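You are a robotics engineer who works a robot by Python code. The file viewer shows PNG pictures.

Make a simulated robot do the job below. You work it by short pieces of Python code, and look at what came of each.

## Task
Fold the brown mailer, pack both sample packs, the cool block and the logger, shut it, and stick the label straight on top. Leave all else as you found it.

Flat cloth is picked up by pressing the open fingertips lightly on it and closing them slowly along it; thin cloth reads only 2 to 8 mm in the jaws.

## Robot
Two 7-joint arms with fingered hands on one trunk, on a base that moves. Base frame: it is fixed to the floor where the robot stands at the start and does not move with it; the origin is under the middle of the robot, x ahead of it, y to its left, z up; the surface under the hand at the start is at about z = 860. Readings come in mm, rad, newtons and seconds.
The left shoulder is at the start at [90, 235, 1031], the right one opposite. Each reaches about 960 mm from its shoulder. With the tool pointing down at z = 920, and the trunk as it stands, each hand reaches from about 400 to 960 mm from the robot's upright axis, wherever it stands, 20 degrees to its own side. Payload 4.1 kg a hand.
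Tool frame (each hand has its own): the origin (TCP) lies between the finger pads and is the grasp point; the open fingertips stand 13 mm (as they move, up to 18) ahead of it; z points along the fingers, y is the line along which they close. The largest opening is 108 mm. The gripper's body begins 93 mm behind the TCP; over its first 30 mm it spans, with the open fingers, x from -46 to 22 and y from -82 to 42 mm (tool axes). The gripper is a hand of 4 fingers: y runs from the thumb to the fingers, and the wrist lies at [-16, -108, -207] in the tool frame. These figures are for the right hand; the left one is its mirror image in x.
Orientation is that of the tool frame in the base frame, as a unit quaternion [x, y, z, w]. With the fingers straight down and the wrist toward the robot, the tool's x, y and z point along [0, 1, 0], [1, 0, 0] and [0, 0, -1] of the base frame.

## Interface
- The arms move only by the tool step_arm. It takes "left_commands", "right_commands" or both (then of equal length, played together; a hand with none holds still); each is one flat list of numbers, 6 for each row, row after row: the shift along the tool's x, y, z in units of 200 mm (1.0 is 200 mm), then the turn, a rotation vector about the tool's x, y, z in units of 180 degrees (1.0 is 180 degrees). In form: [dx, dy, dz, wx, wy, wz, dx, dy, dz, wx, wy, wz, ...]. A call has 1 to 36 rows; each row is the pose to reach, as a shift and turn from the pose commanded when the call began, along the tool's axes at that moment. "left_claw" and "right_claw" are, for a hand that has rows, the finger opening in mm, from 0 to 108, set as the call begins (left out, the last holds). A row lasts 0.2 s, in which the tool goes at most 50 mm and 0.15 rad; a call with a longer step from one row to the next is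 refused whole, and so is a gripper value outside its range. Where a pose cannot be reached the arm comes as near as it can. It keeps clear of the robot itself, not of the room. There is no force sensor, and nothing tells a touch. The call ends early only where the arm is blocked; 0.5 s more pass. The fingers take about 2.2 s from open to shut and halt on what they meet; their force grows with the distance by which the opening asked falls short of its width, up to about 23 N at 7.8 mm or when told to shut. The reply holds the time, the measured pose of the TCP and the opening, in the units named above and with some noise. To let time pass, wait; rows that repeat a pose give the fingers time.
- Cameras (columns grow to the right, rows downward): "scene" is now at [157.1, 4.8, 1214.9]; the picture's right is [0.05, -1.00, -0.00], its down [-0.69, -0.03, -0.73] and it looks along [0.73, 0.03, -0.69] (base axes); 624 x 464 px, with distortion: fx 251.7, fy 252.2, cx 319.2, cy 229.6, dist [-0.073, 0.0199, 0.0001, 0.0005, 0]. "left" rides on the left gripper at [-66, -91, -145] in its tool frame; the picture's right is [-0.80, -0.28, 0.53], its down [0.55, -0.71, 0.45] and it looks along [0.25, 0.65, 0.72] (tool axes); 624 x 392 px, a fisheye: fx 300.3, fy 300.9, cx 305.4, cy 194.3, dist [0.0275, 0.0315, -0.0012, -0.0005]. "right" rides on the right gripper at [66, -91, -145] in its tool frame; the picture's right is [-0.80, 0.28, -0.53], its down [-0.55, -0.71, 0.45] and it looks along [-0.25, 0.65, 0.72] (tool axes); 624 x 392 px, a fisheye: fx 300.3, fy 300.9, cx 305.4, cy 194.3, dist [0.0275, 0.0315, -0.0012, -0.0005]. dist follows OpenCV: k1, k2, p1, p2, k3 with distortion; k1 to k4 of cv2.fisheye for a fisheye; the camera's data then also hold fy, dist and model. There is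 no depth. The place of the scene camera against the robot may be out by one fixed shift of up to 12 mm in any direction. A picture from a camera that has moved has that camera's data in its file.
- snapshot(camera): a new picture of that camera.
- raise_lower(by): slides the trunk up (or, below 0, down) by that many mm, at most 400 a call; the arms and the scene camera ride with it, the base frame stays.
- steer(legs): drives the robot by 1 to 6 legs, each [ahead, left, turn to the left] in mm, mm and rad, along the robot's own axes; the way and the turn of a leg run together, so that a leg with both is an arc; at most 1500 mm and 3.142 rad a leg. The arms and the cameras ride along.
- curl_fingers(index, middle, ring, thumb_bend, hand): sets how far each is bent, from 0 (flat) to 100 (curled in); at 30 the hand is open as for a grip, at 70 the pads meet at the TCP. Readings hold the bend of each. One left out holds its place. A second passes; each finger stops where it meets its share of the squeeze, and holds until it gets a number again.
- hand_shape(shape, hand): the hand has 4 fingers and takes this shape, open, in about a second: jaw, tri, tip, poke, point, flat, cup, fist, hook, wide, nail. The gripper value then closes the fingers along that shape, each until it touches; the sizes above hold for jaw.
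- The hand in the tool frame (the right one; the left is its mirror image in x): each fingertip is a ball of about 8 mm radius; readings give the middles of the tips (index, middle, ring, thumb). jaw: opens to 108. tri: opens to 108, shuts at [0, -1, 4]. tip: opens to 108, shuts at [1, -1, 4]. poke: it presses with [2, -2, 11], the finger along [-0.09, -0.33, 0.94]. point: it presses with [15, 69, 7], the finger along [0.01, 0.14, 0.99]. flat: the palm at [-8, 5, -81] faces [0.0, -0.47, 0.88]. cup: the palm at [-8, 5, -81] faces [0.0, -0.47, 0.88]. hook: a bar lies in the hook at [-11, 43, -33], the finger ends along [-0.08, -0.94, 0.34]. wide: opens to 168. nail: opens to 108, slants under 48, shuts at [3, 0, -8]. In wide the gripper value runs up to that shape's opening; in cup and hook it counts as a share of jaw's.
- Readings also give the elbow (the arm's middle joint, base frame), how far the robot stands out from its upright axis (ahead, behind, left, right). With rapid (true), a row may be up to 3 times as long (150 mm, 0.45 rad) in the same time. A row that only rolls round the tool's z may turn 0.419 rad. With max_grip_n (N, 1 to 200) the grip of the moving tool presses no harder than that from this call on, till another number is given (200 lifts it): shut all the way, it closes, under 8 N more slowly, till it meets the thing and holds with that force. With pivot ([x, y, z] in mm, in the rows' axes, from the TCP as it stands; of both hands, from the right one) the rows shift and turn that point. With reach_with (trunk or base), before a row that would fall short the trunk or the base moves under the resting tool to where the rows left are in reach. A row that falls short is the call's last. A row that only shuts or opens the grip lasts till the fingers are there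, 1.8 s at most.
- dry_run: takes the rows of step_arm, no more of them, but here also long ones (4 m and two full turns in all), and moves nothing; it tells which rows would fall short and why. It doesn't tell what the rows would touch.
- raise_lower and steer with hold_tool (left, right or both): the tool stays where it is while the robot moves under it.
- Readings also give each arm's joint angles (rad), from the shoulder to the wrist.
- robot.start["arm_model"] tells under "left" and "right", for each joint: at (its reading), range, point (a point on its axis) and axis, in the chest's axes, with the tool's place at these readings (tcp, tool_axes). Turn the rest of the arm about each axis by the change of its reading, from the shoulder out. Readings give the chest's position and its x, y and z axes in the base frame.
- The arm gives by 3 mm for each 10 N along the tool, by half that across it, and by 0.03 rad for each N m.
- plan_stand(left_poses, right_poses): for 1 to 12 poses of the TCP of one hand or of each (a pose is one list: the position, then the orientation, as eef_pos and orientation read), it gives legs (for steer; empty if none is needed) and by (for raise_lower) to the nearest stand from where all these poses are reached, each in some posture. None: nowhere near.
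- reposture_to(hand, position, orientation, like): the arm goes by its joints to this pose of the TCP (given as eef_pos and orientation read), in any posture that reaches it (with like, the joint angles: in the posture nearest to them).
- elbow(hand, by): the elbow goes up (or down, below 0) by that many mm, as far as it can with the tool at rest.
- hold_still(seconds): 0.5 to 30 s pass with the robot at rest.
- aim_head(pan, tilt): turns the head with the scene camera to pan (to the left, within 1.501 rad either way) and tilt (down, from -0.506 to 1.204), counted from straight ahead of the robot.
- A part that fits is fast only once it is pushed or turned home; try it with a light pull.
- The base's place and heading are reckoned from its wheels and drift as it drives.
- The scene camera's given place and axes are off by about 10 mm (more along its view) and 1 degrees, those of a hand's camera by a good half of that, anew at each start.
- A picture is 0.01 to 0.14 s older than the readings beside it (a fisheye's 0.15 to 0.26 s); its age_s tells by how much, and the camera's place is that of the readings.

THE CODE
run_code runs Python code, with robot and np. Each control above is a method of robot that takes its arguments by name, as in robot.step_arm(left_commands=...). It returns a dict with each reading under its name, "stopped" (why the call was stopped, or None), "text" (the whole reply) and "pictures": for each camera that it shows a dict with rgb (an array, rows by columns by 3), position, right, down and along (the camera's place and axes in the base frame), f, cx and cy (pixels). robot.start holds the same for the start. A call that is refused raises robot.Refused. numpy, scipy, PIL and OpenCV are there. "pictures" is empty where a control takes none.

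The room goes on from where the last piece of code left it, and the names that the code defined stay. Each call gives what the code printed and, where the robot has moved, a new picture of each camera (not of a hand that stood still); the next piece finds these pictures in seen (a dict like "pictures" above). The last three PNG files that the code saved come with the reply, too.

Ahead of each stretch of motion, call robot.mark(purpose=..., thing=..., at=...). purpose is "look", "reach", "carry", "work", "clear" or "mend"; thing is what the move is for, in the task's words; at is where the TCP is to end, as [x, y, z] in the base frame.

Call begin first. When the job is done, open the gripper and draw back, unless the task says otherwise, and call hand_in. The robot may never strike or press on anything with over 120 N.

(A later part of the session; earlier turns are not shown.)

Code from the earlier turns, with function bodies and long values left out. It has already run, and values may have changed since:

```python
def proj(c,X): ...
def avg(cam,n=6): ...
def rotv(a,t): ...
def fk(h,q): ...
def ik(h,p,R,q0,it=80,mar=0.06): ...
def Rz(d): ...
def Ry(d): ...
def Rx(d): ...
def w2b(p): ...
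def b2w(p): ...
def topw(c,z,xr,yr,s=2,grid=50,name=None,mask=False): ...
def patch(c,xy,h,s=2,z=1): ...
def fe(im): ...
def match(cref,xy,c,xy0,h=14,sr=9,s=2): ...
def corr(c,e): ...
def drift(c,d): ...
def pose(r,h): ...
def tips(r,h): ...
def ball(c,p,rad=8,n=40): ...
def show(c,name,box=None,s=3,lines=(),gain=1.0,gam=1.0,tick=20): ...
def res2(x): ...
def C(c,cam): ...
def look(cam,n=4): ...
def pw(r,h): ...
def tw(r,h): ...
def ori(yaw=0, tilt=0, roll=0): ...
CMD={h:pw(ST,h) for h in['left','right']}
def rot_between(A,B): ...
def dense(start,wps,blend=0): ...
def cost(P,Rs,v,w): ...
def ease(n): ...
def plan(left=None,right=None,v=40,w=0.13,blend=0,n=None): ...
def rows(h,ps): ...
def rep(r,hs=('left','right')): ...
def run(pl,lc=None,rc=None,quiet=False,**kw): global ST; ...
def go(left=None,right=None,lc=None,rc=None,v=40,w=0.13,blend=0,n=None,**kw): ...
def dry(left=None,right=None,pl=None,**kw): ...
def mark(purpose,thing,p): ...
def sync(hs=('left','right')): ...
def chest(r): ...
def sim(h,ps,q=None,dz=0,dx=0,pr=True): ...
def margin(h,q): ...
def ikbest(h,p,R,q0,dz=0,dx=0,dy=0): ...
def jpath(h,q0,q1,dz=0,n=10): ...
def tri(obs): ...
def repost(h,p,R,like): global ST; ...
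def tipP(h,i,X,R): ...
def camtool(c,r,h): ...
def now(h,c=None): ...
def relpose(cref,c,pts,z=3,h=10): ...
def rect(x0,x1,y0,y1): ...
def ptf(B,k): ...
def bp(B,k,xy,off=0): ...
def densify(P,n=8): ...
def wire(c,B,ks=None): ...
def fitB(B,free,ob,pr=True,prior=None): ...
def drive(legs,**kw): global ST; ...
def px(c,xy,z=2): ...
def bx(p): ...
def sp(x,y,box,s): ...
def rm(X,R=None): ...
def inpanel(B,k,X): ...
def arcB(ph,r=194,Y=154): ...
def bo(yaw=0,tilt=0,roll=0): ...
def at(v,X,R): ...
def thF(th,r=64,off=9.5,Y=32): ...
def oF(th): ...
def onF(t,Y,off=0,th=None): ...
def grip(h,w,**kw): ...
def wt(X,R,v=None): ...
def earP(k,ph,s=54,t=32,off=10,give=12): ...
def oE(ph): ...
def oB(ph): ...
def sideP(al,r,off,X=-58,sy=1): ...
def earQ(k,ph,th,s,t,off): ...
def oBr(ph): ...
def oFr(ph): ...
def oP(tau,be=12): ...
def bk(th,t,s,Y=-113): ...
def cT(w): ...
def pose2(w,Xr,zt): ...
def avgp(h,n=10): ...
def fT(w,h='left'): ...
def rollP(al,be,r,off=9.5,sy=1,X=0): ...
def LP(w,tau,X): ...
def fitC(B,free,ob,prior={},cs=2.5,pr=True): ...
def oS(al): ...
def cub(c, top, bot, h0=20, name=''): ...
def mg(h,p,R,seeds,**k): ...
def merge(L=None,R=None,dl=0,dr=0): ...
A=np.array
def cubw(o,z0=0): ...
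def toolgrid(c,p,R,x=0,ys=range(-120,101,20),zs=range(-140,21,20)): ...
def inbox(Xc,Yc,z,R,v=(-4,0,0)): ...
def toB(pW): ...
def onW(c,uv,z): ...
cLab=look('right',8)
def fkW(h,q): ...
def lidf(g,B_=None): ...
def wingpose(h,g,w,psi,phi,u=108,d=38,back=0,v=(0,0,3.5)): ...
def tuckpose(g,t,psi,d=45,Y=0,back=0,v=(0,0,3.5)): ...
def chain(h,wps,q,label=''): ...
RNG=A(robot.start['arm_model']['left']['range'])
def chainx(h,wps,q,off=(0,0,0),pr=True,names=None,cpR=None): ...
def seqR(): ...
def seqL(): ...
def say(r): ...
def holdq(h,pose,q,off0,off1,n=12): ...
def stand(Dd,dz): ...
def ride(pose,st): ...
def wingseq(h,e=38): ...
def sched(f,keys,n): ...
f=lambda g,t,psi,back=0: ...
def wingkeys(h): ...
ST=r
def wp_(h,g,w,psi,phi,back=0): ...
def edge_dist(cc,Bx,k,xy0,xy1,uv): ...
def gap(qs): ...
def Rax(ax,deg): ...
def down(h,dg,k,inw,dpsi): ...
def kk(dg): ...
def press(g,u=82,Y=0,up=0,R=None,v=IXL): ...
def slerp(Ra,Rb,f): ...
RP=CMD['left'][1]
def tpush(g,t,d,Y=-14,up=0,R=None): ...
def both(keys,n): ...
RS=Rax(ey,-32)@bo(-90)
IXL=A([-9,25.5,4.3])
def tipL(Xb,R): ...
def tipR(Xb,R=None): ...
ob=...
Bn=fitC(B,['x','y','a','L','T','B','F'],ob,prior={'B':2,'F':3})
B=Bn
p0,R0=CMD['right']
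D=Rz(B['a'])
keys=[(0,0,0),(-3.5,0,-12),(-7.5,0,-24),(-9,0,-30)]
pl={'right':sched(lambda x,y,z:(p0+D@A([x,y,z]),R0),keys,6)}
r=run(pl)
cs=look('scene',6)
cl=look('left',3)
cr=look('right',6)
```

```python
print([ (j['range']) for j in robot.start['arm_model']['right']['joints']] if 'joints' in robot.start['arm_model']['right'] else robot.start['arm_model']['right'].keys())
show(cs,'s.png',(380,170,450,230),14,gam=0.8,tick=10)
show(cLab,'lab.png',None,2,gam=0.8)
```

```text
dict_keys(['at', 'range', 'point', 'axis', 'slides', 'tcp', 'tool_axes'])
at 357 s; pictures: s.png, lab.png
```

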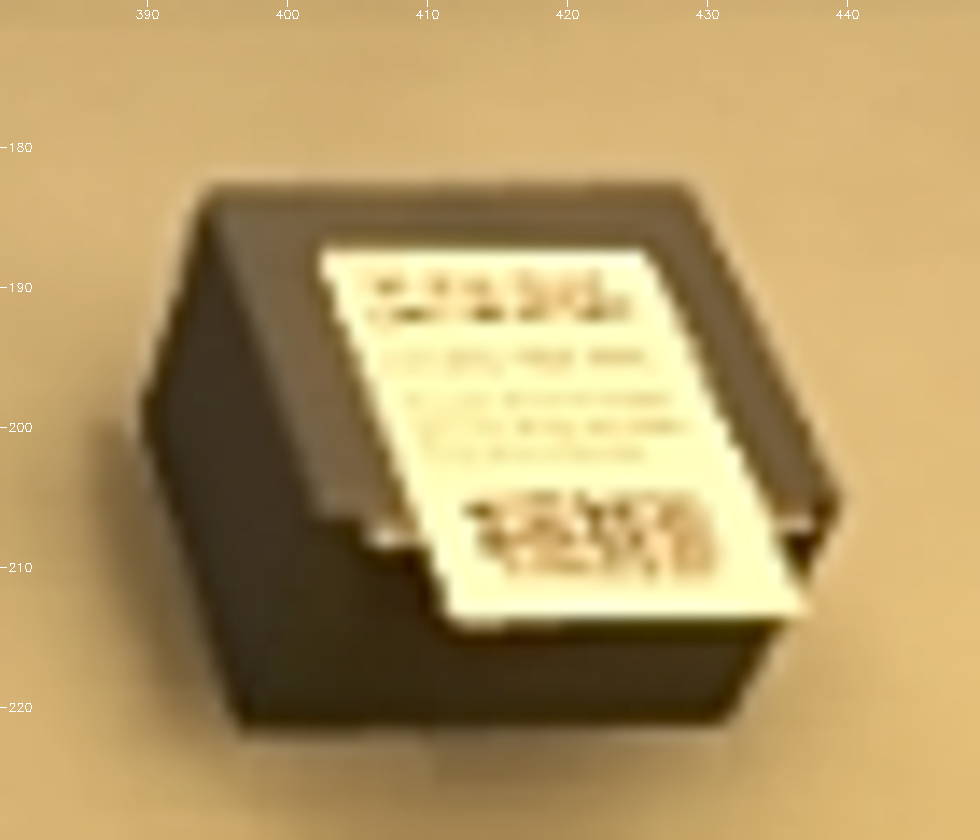

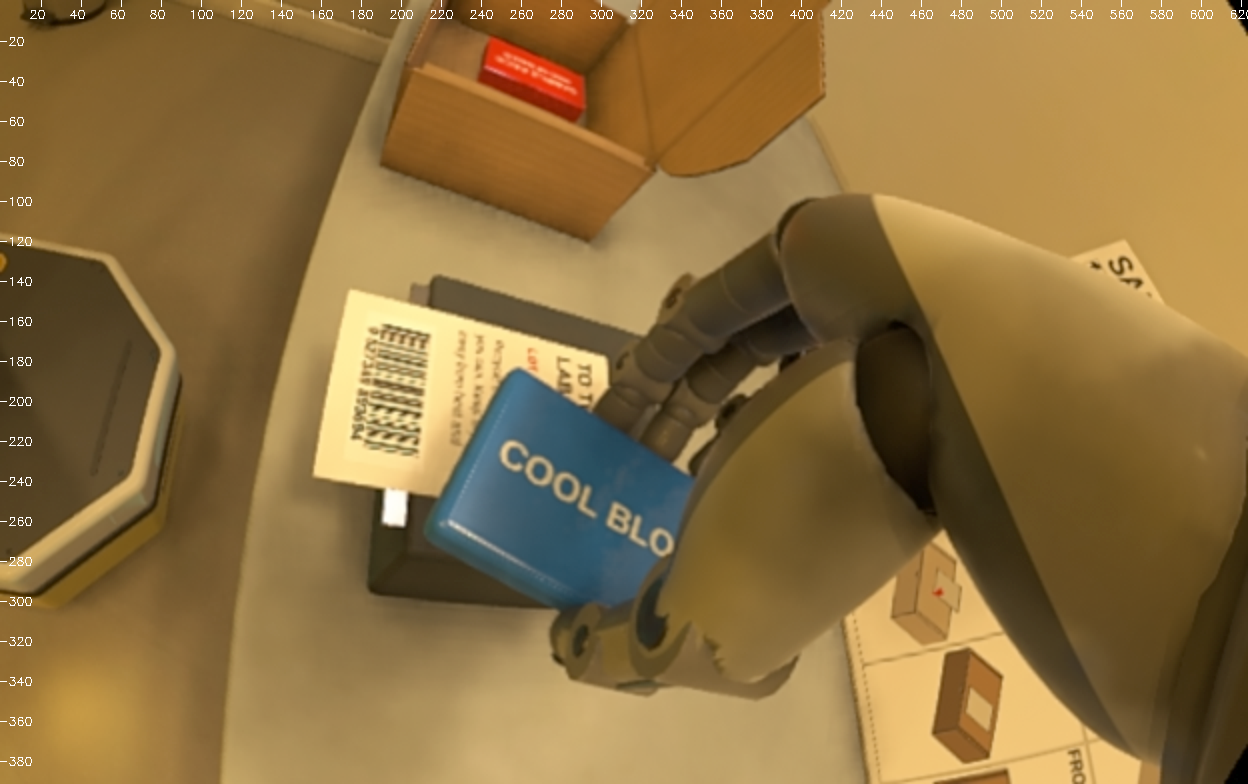

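```python
for uv in [(402.3,187.2),(425.3,187.2),(437.3,213.5),(411.6,214.2)]: print(uv,onW(cs,uv,74).round(1))
for uv in [(396.5,222),(431,221.2)]: print('base',uv,onW(cs,uv,0).round(1))
print(RNG.round(2).tolist())
q0=ST['right_joint angles']
for tl in (70,80,88):
    print('tilt',tl)
    wps=[CMD['right'],(A([-200,-75,105.]),ori(4,42)),(A([-250,-250,110.]),ori(0,tl-10)),(A([-235,-380,76.]),ori(0,tl)),(A([-170,-380,74.]),ori(0,tl)),(A([-180,-380,130.]),ori(0,tl)),(A([-120,-58,135.]),ori(4.7,tl-10)),(A([-96,-58,115.]),ori(4.7,55))]
    chainx('right',wps,q0)
```

```text
(402.3, 187.2) [ -64.5 -339.8   74. ]
(425.3, 187.2) [ -66.4 -415.9   74. ]
(437.3, 213.5) [-183.7 -415.2   74. ]
(411.6, 214.2) [-184.  -337.2   74. ]
base (396.5, 222) [-148.  -318.2    0. ]
base (431, 221.2) [-148.5 -433.2    0. ]
[[-1.15, 2.97], [-0.4, 2.57], [-2.57, 2.57], [0.03, 2.51], [-2.86, 2.86], [-2.01, 2.01], [-3.0, 3.0]]
tilt 70
1 [-200.  -75.  105.] [ 0.62  0.48 -1.21  1.85 -0.63 -1.26  1.51] mar 0.66 err 0.0 elb [-532. -418.  146.] wr [-417. -106.  186.]
2 [-250. -250.  110.] [ 0.37  0.87 -1.15  1.92 -1.16 -1.14  1.96] mar 0.58 err 0.0 elb [-640. -553.  179.] wr [-483. -266.  120.]
3 [-235. -380.   76.] [ 0.33  1.03 -1.13  1.61 -1.49 -1.14  2.54] mar 0.47 err 0.0 elb [-666. -594.  221.] wr [-466. -396.   45.]
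4 [-170. -380.   74.] [ 0.44  0.96 -1.12  1.43 -1.48 -1.06  2.6 ] mar 0.4 err 0.0 elb [-624. -573.  213.] wr [-401. -396.   43.]
5 [-180. -380.  130.] [ 0.43  1.05 -1.08  1.62 -1.39 -1.03  2.48] mar 0.46 err 0.0 elb [-636. -595.  240.] wr [-411. -396.   99.]
6 [-120.  -58.  135.] [ 0.69  0.4  -1.16  1.5  -1.01 -1.05  1.82] mar 0.55 err 0.1 elb [-508. -386.  153.] wr [-351.  -93.  145.]
7 [-96. -58. 115.] [ 0.72  0.38 -1.15  1.42 -0.91 -1.    1.8 ] mar 0.78 err 0.0 elb [-499. -377.  159.] wr [-325.  -93.  145.]
tilt 80
1 [-200.  -75.  105.] [ 0.62  0.48 -1.21  1.85 -0.63 -1.26  1.51] mar 0.66 err 0.0 elb [-532. -418.  146.] wr [-417. -106.  186.]
2 [-250. -250.  110.] [ 0.38  0.84 -1.18  1.79 -1.38 -1.21  2.13] mar 0.64 err 0.0 elb [-636. -544.  172.] wr [-481. -266.   79.]
3 [-235. -380.   76.] [ 0.36  0.97 -1.17  1.46 -1.62 -1.32  2.65] mar 0.36 err 0.0 elb [-651. -578.  205.] wr [-458. -396.    5.]
4 [-170. -380.   74.] [ 0.47  0.89 -1.17  1.28 -1.6  -1.24  2.72] mar 0.28 err 0.0 elb [-610. -554.  198.] wr [-392. -396.    3.]
5 [-180. -380.  130.] [ 0.46  0.99 -1.13  1.48 -1.54 -1.2   2.61] mar 0.34 err 0.0 elb [-622. -581.  226.] wr [-403. -396.   59.]
6 [-120.  -58.  135.] [ 0.68  0.38 -1.17  1.37 -1.28 -1.08  2.03] mar 0.41 err 0.1 elb [-512. -379.  147.] wr [-349.  -93.  104.]
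7 [-96. -58. 115.] [ 0.69  0.36 -1.11  1.42 -0.93 -0.97  1.77] mar 0.77 err 0.0 elb [-506. -373.  151.] wr [-325.  -93.  145.]
tilt 88
1 [-200.  -75.  105.] [ 0.62  0.48 -1.21  1.85 -0.63 -1.26  1.51] mar 0.66 err 0.0 elb [-532. -418.  146.] wr [-417. -106.  186.]
2 [-250. -250.  110.] [ 0.39  0.81 -1.2   1.68 -1.53 -1.3   2.25] mar 0.66 err 0.0 elb [-629. -535.  166.] wr [-475. -266.   47.]
3 [-235. -380.   76.] [ 0.39  0.9  -1.19  1.33 -1.7  -1.45  2.72] mar 0.28 err 0.0 elb [-638. -561.  190.] wr [-445. -396.  -25.]
4 [-170. -380.   74.] [ 0.49  0.81 -1.19  1.14 -1.68 -1.39  2.81] mar 0.19 err 0.0 elb [-597. -533.  184.] wr [-380. -396.  -27.]
5 [-180. -380.  130.] [ 0.48  0.93 -1.15  1.36 -1.63 -1.34  2.7 ] mar 0.25 err 0.0 elb [-609. -565.  213.] wr [-390. -396.   29.]
6 [-120.  -58.  135.] [ 0.68  0.36 -1.19  1.25 -1.45 -1.15  2.19] mar 0.33 err 0.1 elb [-509. -370.  146.] wr [-343.  -93.   72.]
7 [-96. -58. 115.] [ 0.67  0.35 -1.09  1.42 -0.95 -0.95  1.75] mar 0.75 err 0.0 elb [-510. -370.  146.] wr [-325.  -93.  145.]
at 357 s; pictures: none, as the robot has not moved
```

```python
B=dict(B,x=-50.5,y=-54.2,B=92.5)
def tipL(Xb,R): return bx(Xb)-R@IXL,R
Rm=slerp(RS,RP,0.5) if slerp.__code__.co_argcount==3 else None
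print(toB(CMD['left'][0]+CMD['left'][1]@IXL))
L1=plan(left=[tipL((84,10,98),RS),tipL((35,6,122),Rm),press(17,100,0,up=6,R=RP)],v=32,w=0.1,blend=25)['left']
L2=sched(lambda g:press(g,100,0,R=RP),[(17,),(8,),(2,),(-0.8,)],9)
RG=ori(0,82)
R1=plan(right=[(A([-195,-72,104.]),ori(4,42)),(A([-245,-250,104.]),ori(0,68)),(A([-230,-379,75.]),RG)],v=40,w=0.12,blend=50)['right']
pl=merge({'left':L1+L2},{'right':R1},dr=len(L1))
print(len(L1),len(L2),len(R1))
dry(pl=pl)
for p,R in L1+L2: print(toB(p+R@IXL).round(0),end=' ')
```

```text
[79.37 11.1  76.  ]
5 9 11
16 every row is in reach
left fingertips at the last pose, as now bent (base frame): [[515.0, 259.0, 946.0], [532.0, 263.0, 952.0], [547.0, 267.0, 960.0], [511.0, 311.0, 949.0]]
right fingertips at the last pose, as now bent (base frame): [[429.0, -77.0, 958.0], [431.0, -96.0, 954.0], [431.0, -115.0, 957.0], [423.0, -88.0, 912.0]]
[79. 10. 92.] [ 58.   8. 111.] [ 30.   5. 120.] [ -1.   2. 122.] [-17.   0. 123.] [-21.   0. 112.] [-22.   0. 107.] [-24.   0. 102.] [-24.   0.  98.] [-25.   0.  95.] [-26.   0.  91.] [-26.   0.  90.] [-26.   0.  88.] [-26.   0.  87.]
at 357 s; pictures: scene
```

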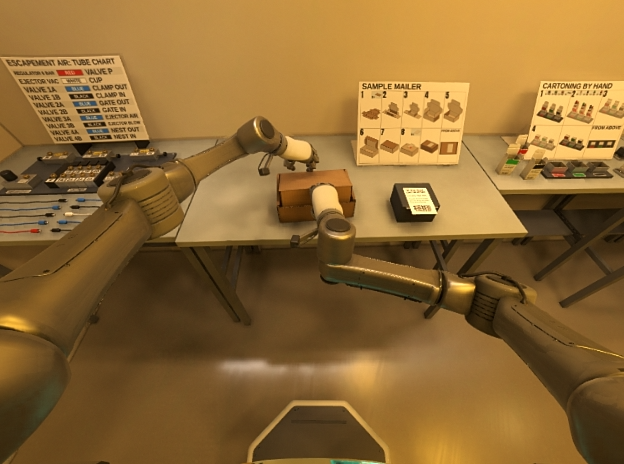

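```python
L1=plan(left=[tipL((90,10,96),RS),tipL((35,6,122),Rm),press(17,100,0,up=5,R=RP)],v=32,w=0.1,blend=20)['left']
mark('reach','mailer lid',L1[-1][0])
r=run({'left':L1},quiet=True); say(r)
mark('work','mailer lid (press it shut)',L2[-1][0])
pl=merge({'left':L2},{'right':R1})
r=run(pl,rc=40); say(r)
cs=look('scene',6); cl=look('left',3); cr=look('right',6)
Bt=dict(B,L=180-B['B'],T=90)
show(cs,'s.png',(265,150,455,250),6,gam=0.7)
show(cr,'r.png',None,2,gam=0.7)
show(cl,'l.png',None,2,gam=0.7,lines=wire(cl,Bt,['L','F']))
```

```text
t 361.5 rows 11
left tcp [-72.3 -30.3  92.5] err [-1.6 -0.6  0.1] [ 0.   0.2 -0.2] w 35.6 q [ 1.2   0.58 -1.22  0.92 -1.23  0.84  1.92] elb [-373.  284.  335.]
   tips [[-78.3, -56.7, 85.8], [-59.2, -55.6, 91.5], [-43.9, -54.6, 99.6], [-71.8, -4.0, 88.9]]
right tcp [-227.1 -380.5   76.2] err [ 2.9 -1.5  1.2] [ 0.4  0.1 -0. ] w 40.6 q [ 0.38  0.95 -1.17  1.43 -1.63 -1.34  2.66] elb [-642. -571.  202.]
   tips [[-219.1, -372.5, 102.1], [-219.1, -390.0, 103.5], [-223.4, -408.6, 104.2], [-228.0, -382.2, 48.4]]
at 362 s; pictures: scene, right, left, s.png, r.png, l.png
```

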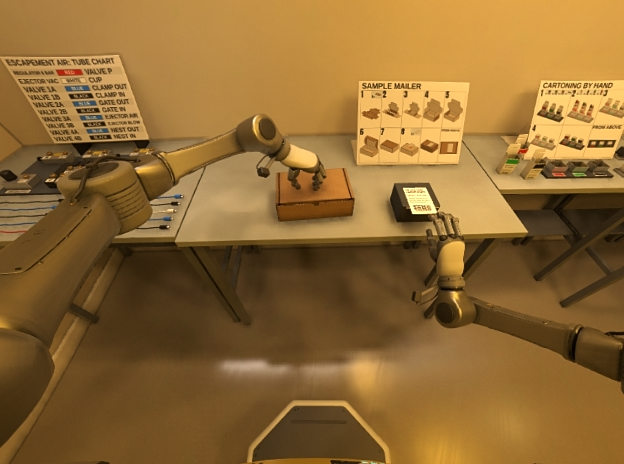

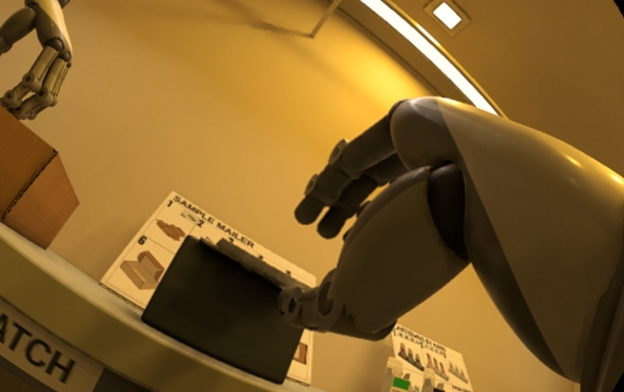

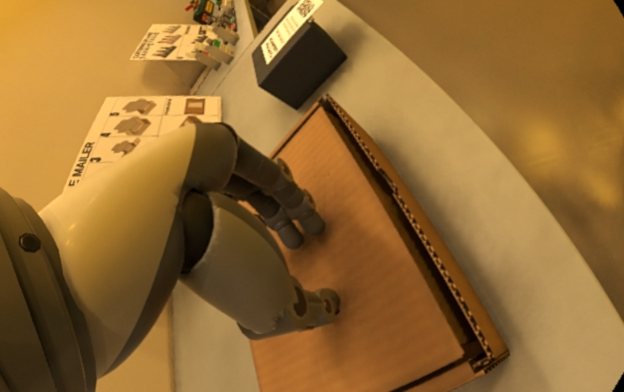

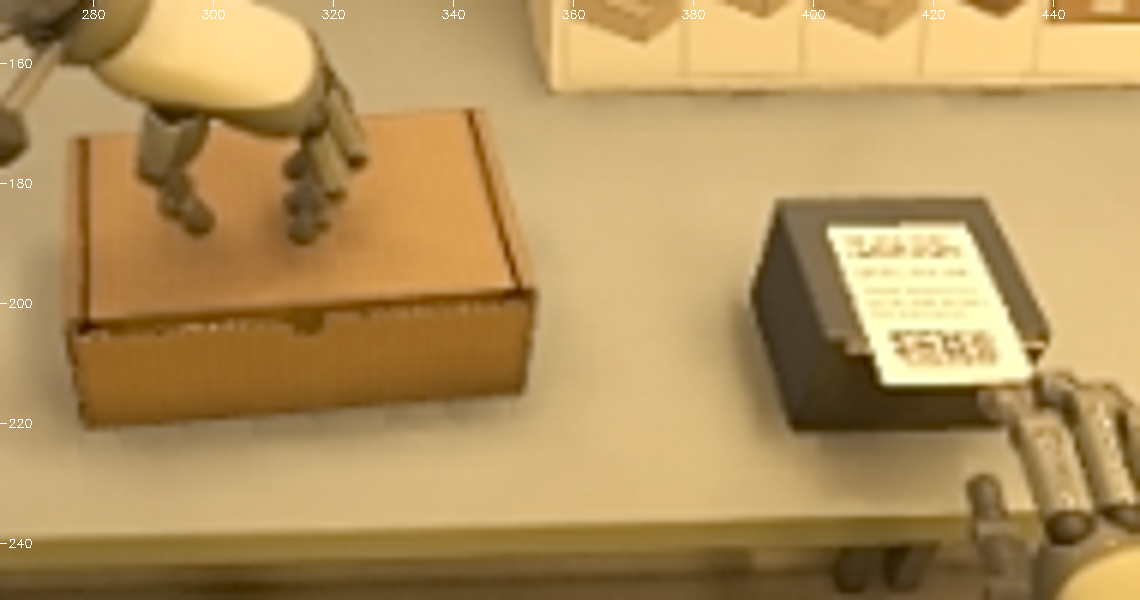

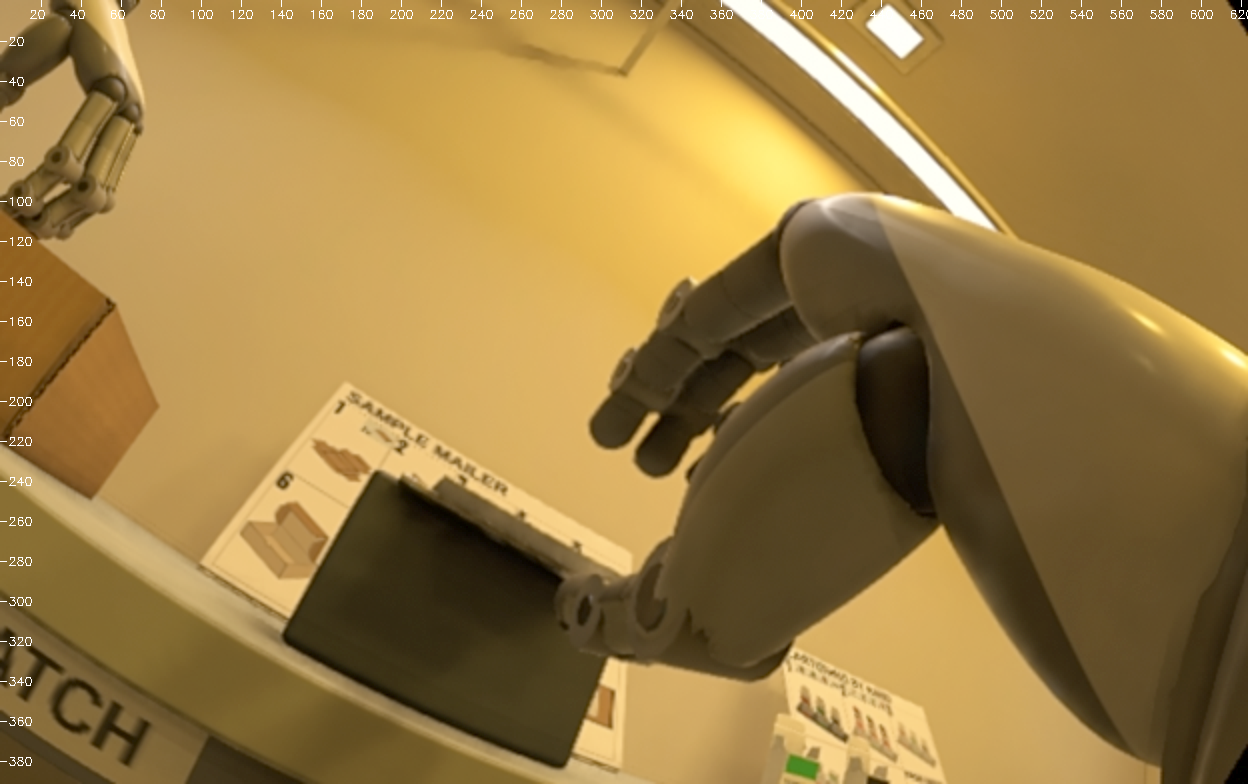

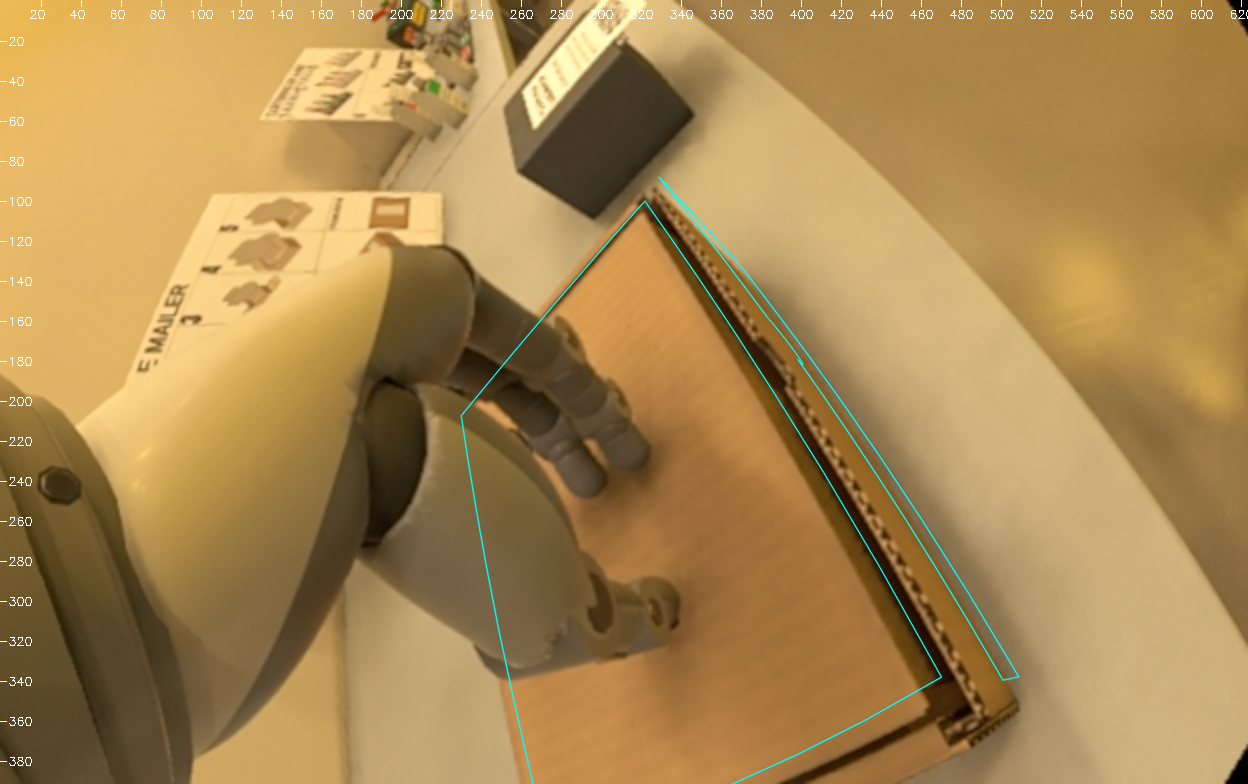

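```python
lab=A([[-65,-340,74],[-66,-418,74],[-183,-416.5,74],[-184,-338.5,74],[-65,-340,74]])
disp=A([[-149,-320,0],[-149,-436,0],[-149,-436,72],[-149,-320,72],[-149,-320,0]])
show(cr,'r.png',(130,215,330,395),6,gam=0.5,tick=10,lines=[proj(cr,w2b(lab)),proj(cr,w2b(disp))])
show(cl,'l.png',(380,250,540,392),7,gam=0.7,tick=10)
show(cs,'s.png',(268,160,362,228),11,gam=0.7,tick=10)
```

```text
at 362 s; pictures: r.png, l.png, s.png
```

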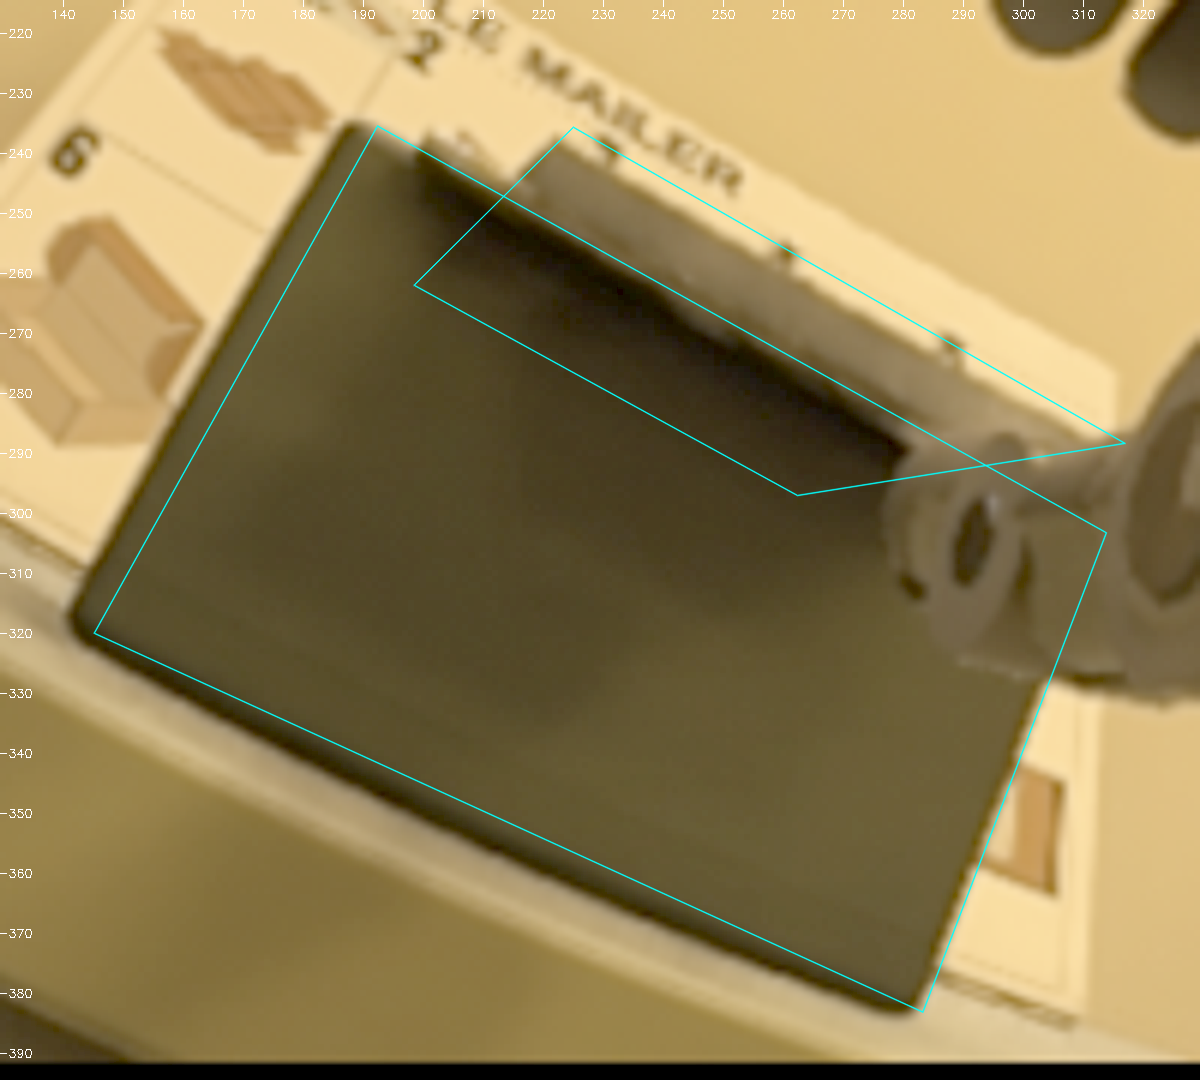

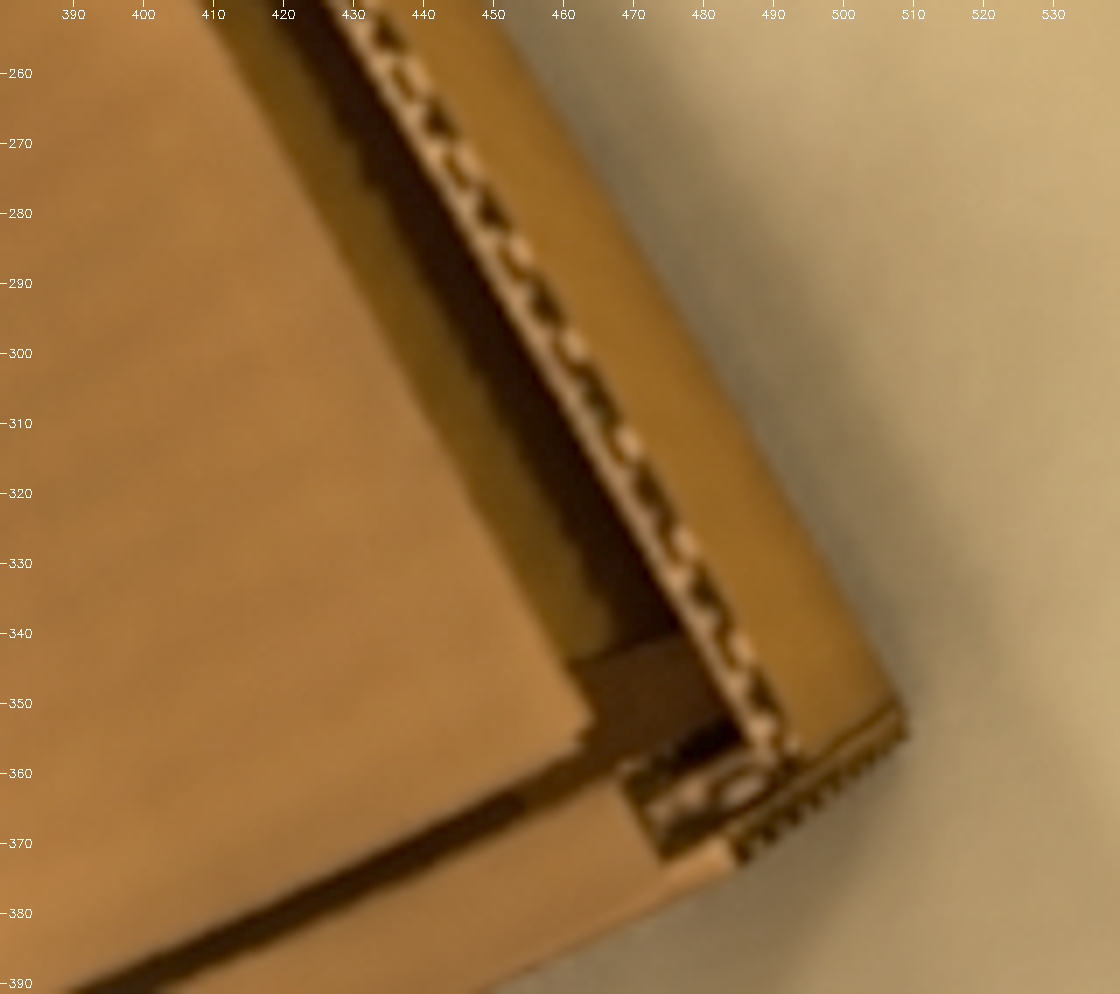

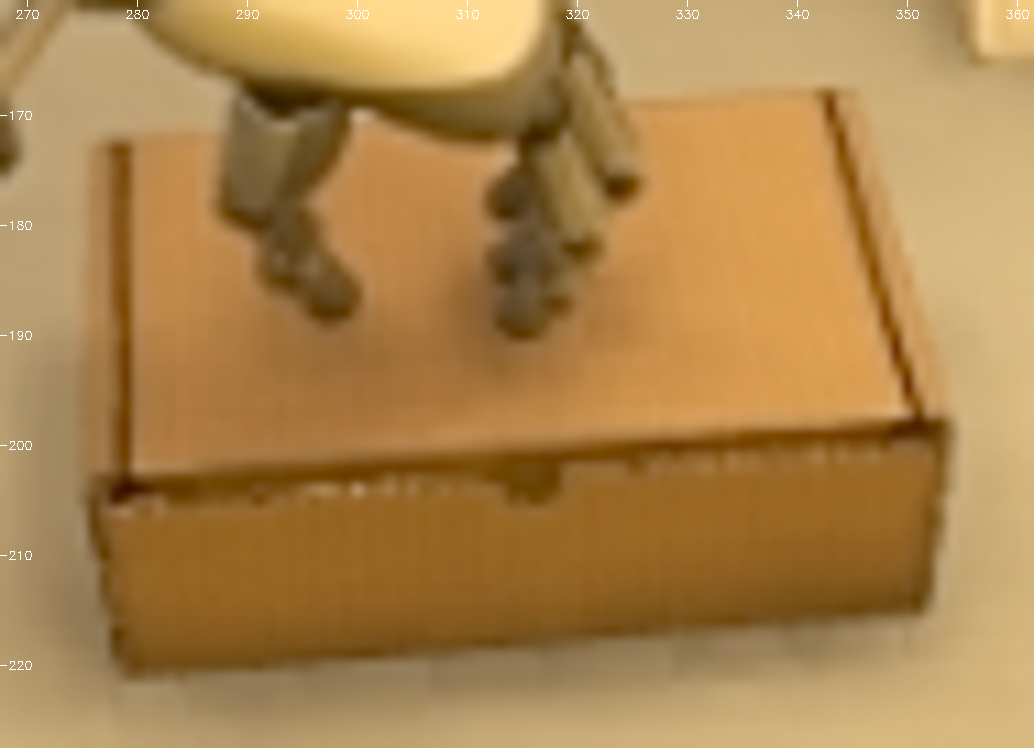

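```python
ob=[(cl,'L',(303,107),(464,353)),(cl,'L',(303,-107),(321,103)),(cl,'F',(-152.5,114.7),(491,358)),(cl,'F',(-152.5,-114.7),(326,96)),(cl,'base',(-79,119),(509,353)),
    (cs,'L',(303,107),(279.3,202.7)),(cs,'L',(303,-107),(350.3,197.5)),(cs,'L',(154,107),(279.3,172.5)),(cs,'L',(154,-107),(342.3,168)),(cs,'base',(-79,119),(278.3,221)),(cs,'base',(-79,-119),(351.8,215)),(cs,'F',(-152.5,114.7),(277,206)),(cs,'F',(-152.5,-114.7),(353,200))]
B=fitC(dict(B,L=88,T=90),['x','y','a','L','B','F'],ob,prior={'B':2,'F':3})
print('gamma',180-B['B']-B['L'])
RH=slerp(RP,RS,0.35)
L=plan(left=[tipL((-20,8,108),RP),tipL((35,78,125),RH)],v=30,w=0.1,blend=15)
R=plan(right=[(A([-177,-377.5,74.5]),RG)],v=16,w=0.1)
pl=merge(L,R)
mark('reach','label',pl['right'][-1][0])
r=run(pl); say(r)
cs=look('scene',6); cl=look('left',3); cr=look('right',6)
show(cs,'s.png',(265,150,455,250),6,gam=0.7)
show(cr,'r.png',(200,140,420,340),5,gam=0.5,lines=[proj(cr,w2b(lab))])
show(cl,'l.png',None,2,gam=0.7)
```

```text
{'x': -45.4, 'y': -51.0, 'a': 4.0, 'L': 85.3, 'B': 93.8, 'F': 83.5} z 1.8 cam [('left', array([-0.3, -1. ,  0.4])), ('scene', array([0.3, 1. , 0. ]))] res [ 0.3 -0.3 -0.9  0.7 -0.5 -0.1  0.8 -0.8  0.3  0.4  0.  -0.1 -0.1 -0.2 -0.  -0.1 -0.3  0.2  0.3  0.2 -0.1  0.3 -0.1 -0.2  0.1 -0. ]
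gamma 0.8887696213609217
t 363.1 rows 5
left tcp [ -9.7  55.9 132.6] err [1.3 0.6 0.8] [-0.1  0.2 -0. ] w 35.8 q [ 1.21  0.64 -1.14  0.78 -1.16  0.9   1.67] elb [-373.  307.  352.]
   tips [[-12.9, 30.0, 125.7], [3.6, 30.6, 132.7], [17.9, 31.6, 142.5], [-8.9, 82.2, 129.5]]
right tcp [-175.8 -379.1   74.7] err [ 1.2 -1.6  0.2] [ 0.3 -0.  -0.2] w 40.6 q [ 0.45  0.88 -1.16  1.29 -1.62 -1.28  2.72] elb [-614. -554.  194.]
   tips [[-167.8, -371.1, 100.6], [-167.9, -388.6, 102.0], [-172.3, -407.2, 102.7], [-176.6, -380.9, 46.9]]
at 363 s; pictures: scene, right, left, s.png, r.png, l.png
```

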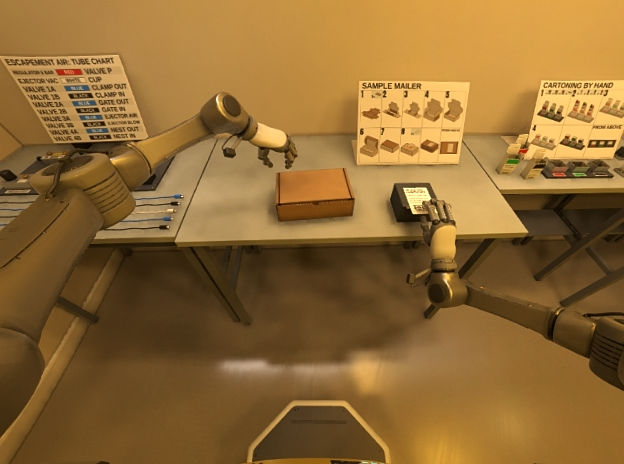

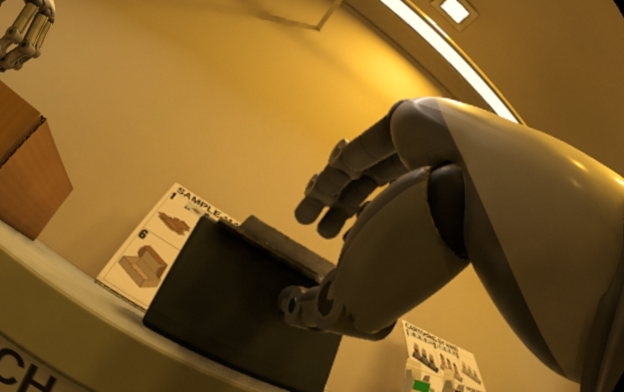

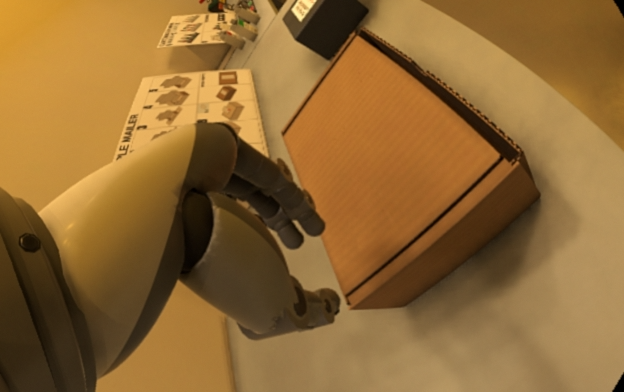

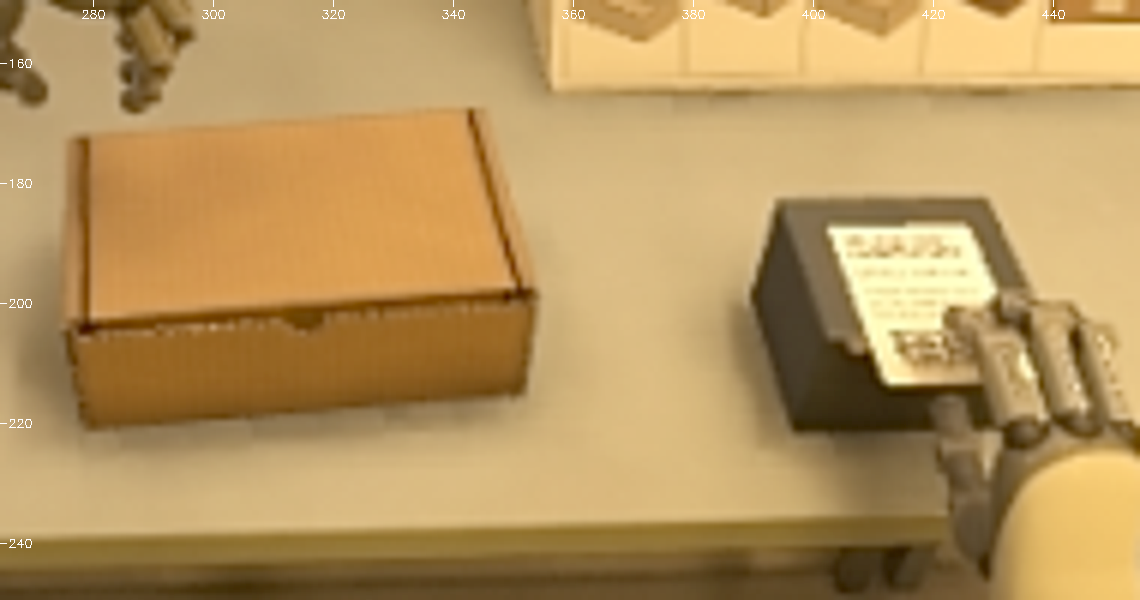

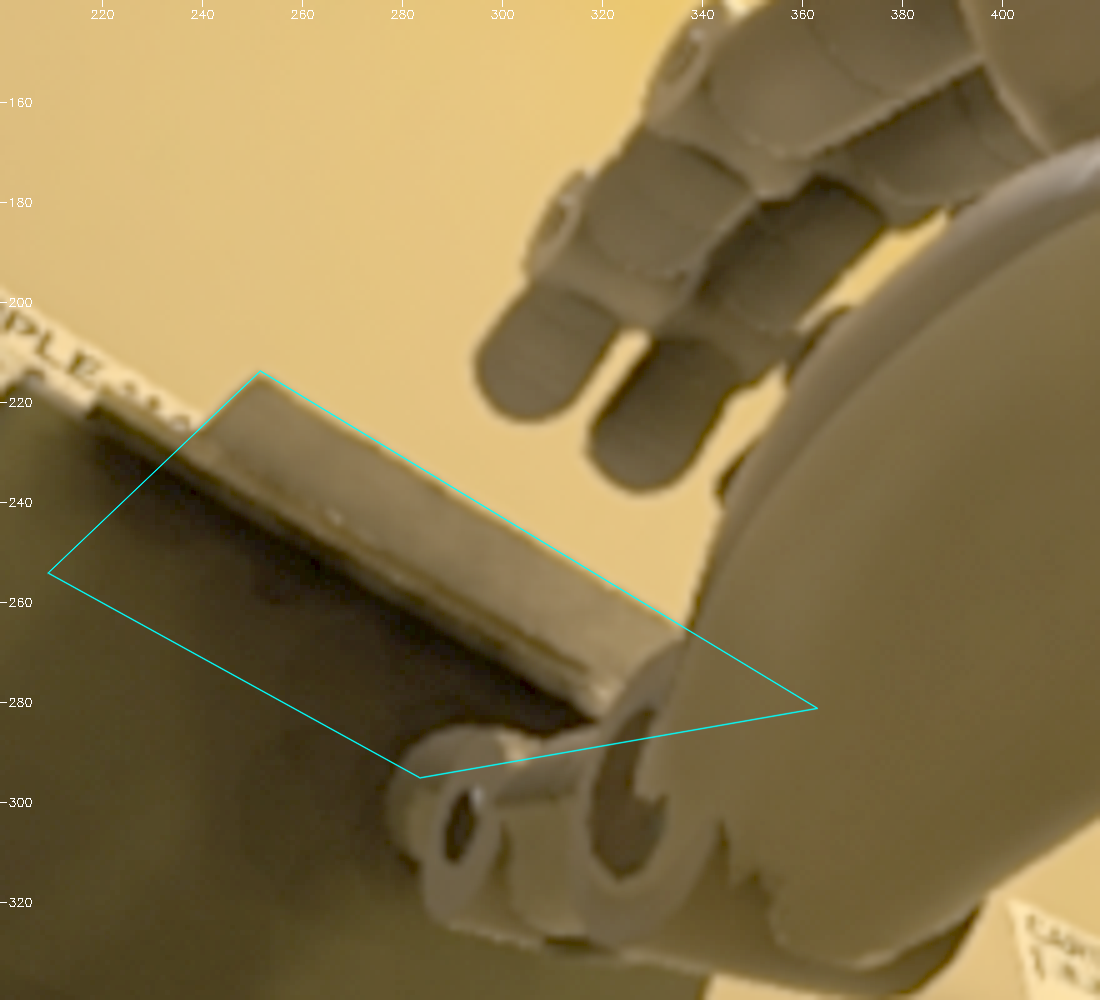

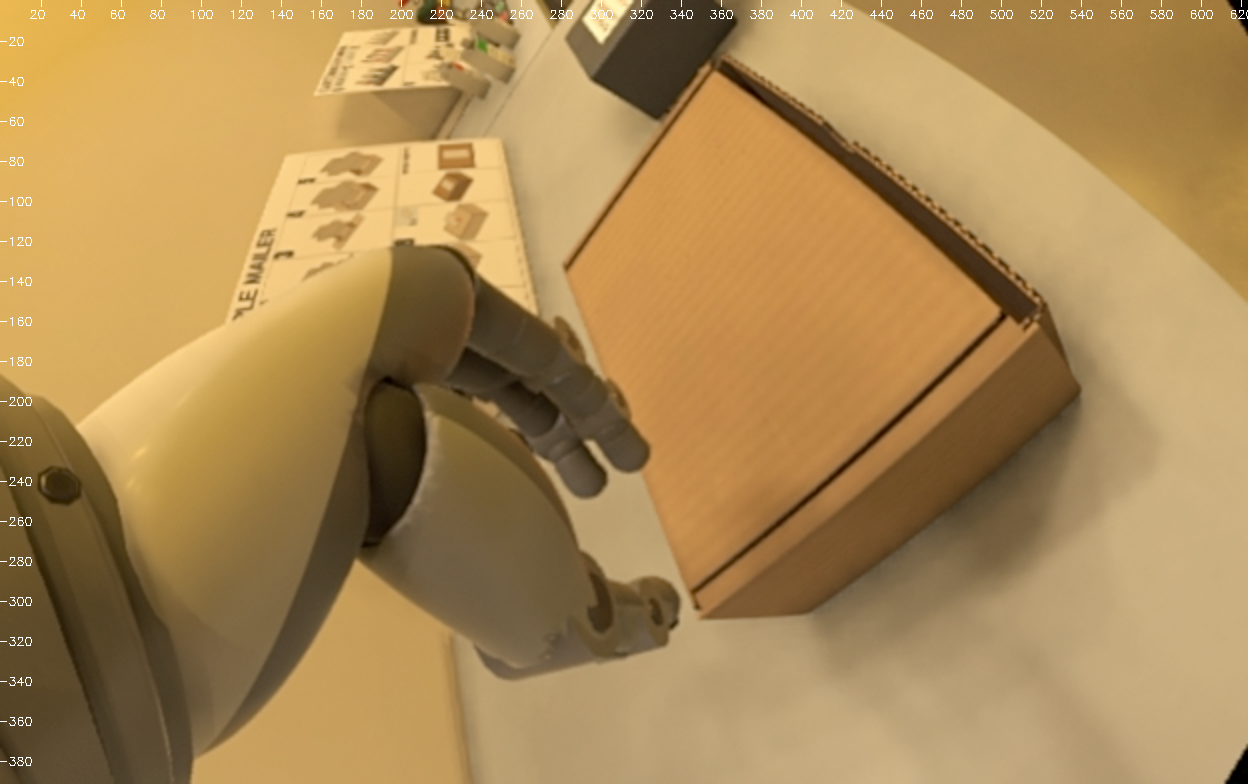

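```python
mark('reach','label',A([-176,-377,76.5]))
r=run({'right':[(A([-176.5,-377,76.3]),RG)]*6},rc=0,max_grip_n=12); say(r)
cs=look('scene',6); cr=look('right',6)
show(cs,'s.png',(380,170,460,250),12,gam=0.8)
show(cr,'r.png',(200,140,420,340),5,gam=0.5,lines=[proj(cr,w2b(lab))])
```

```text
t 364.7 rows 6
right tcp [-175.2 -378.4   77.2] err [ 1.3 -1.4  0.9] [ 0.4  0.  -0.1] w 7.9 q [ 0.46  0.89 -1.16  1.3  -1.62 -1.28  2.72] elb [-613. -558.  195.]
   tips [[-169.2, -370.7, 87.8], [-170.4, -388.4, 83.5], [-174.1, -406.8, 84.4], [-174.6, -378.6, 62.9]]
at 365 s; pictures: scene, right, s.png, r.png
```

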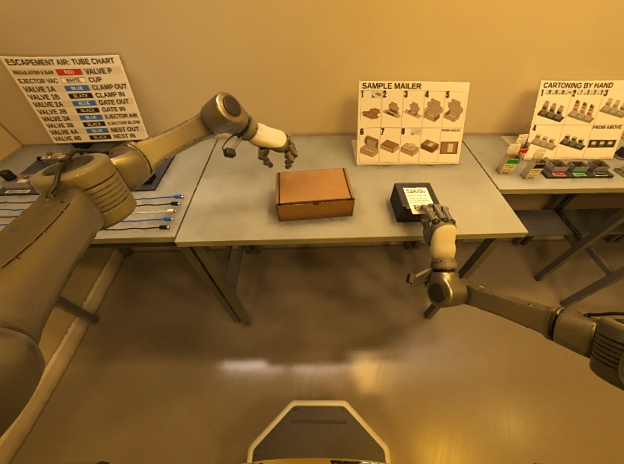

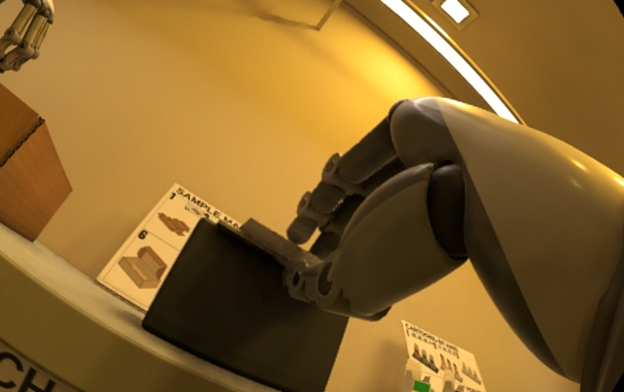

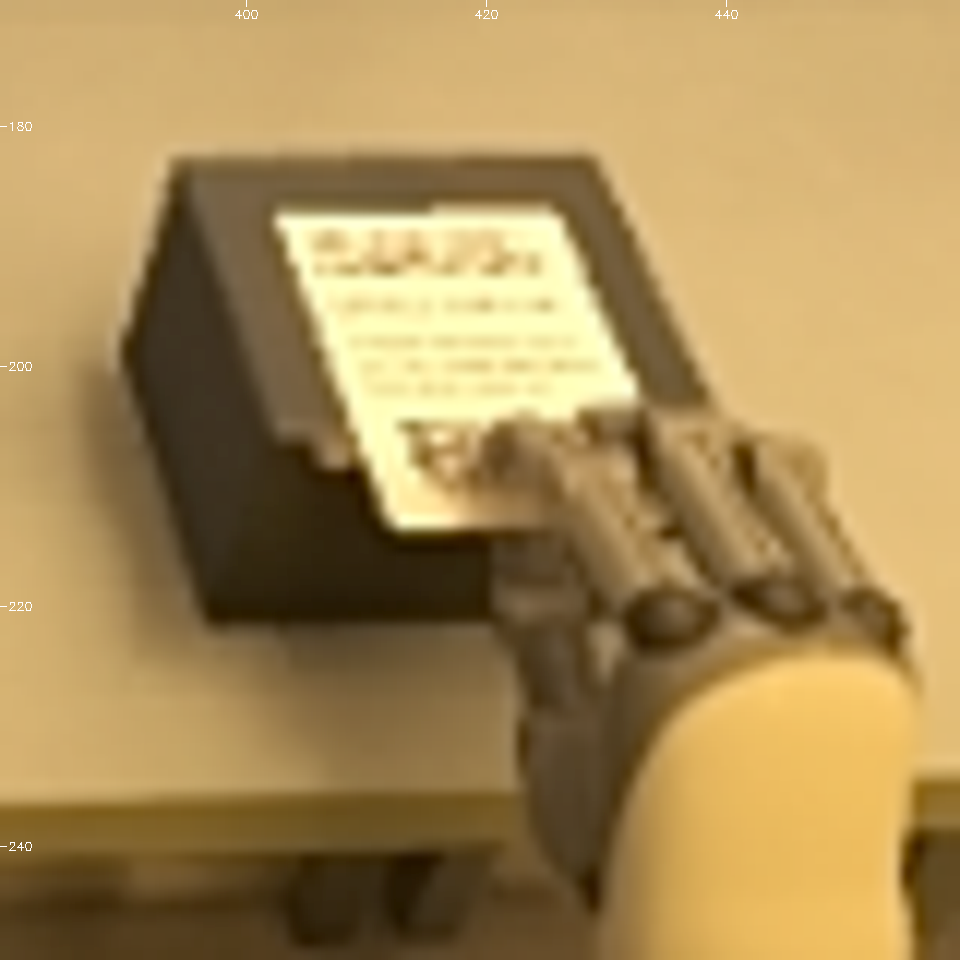

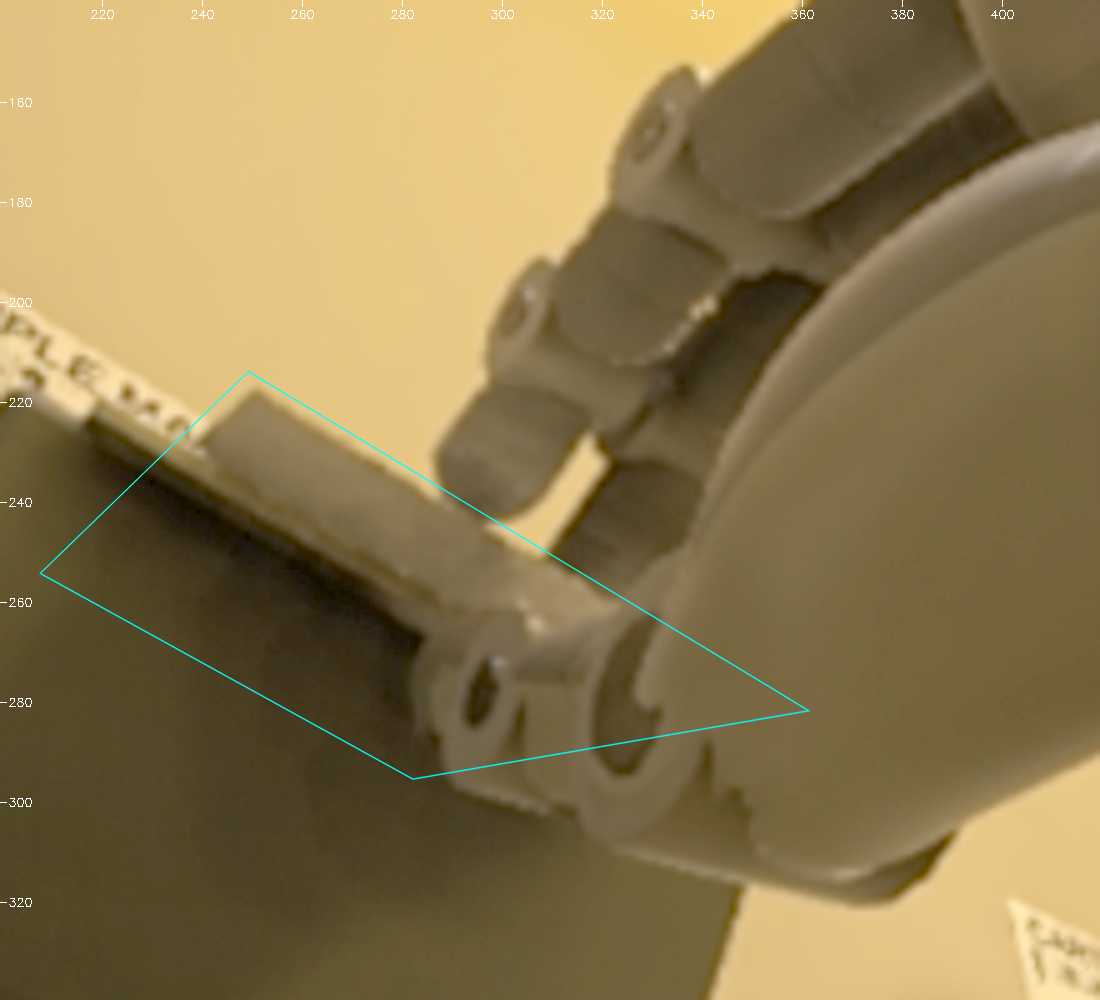

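```python
r=robot.snapshot(camera='right'); print(r['text'])
```

```text
taken
at 365 s; pictures: none, as the robot has not moved
```

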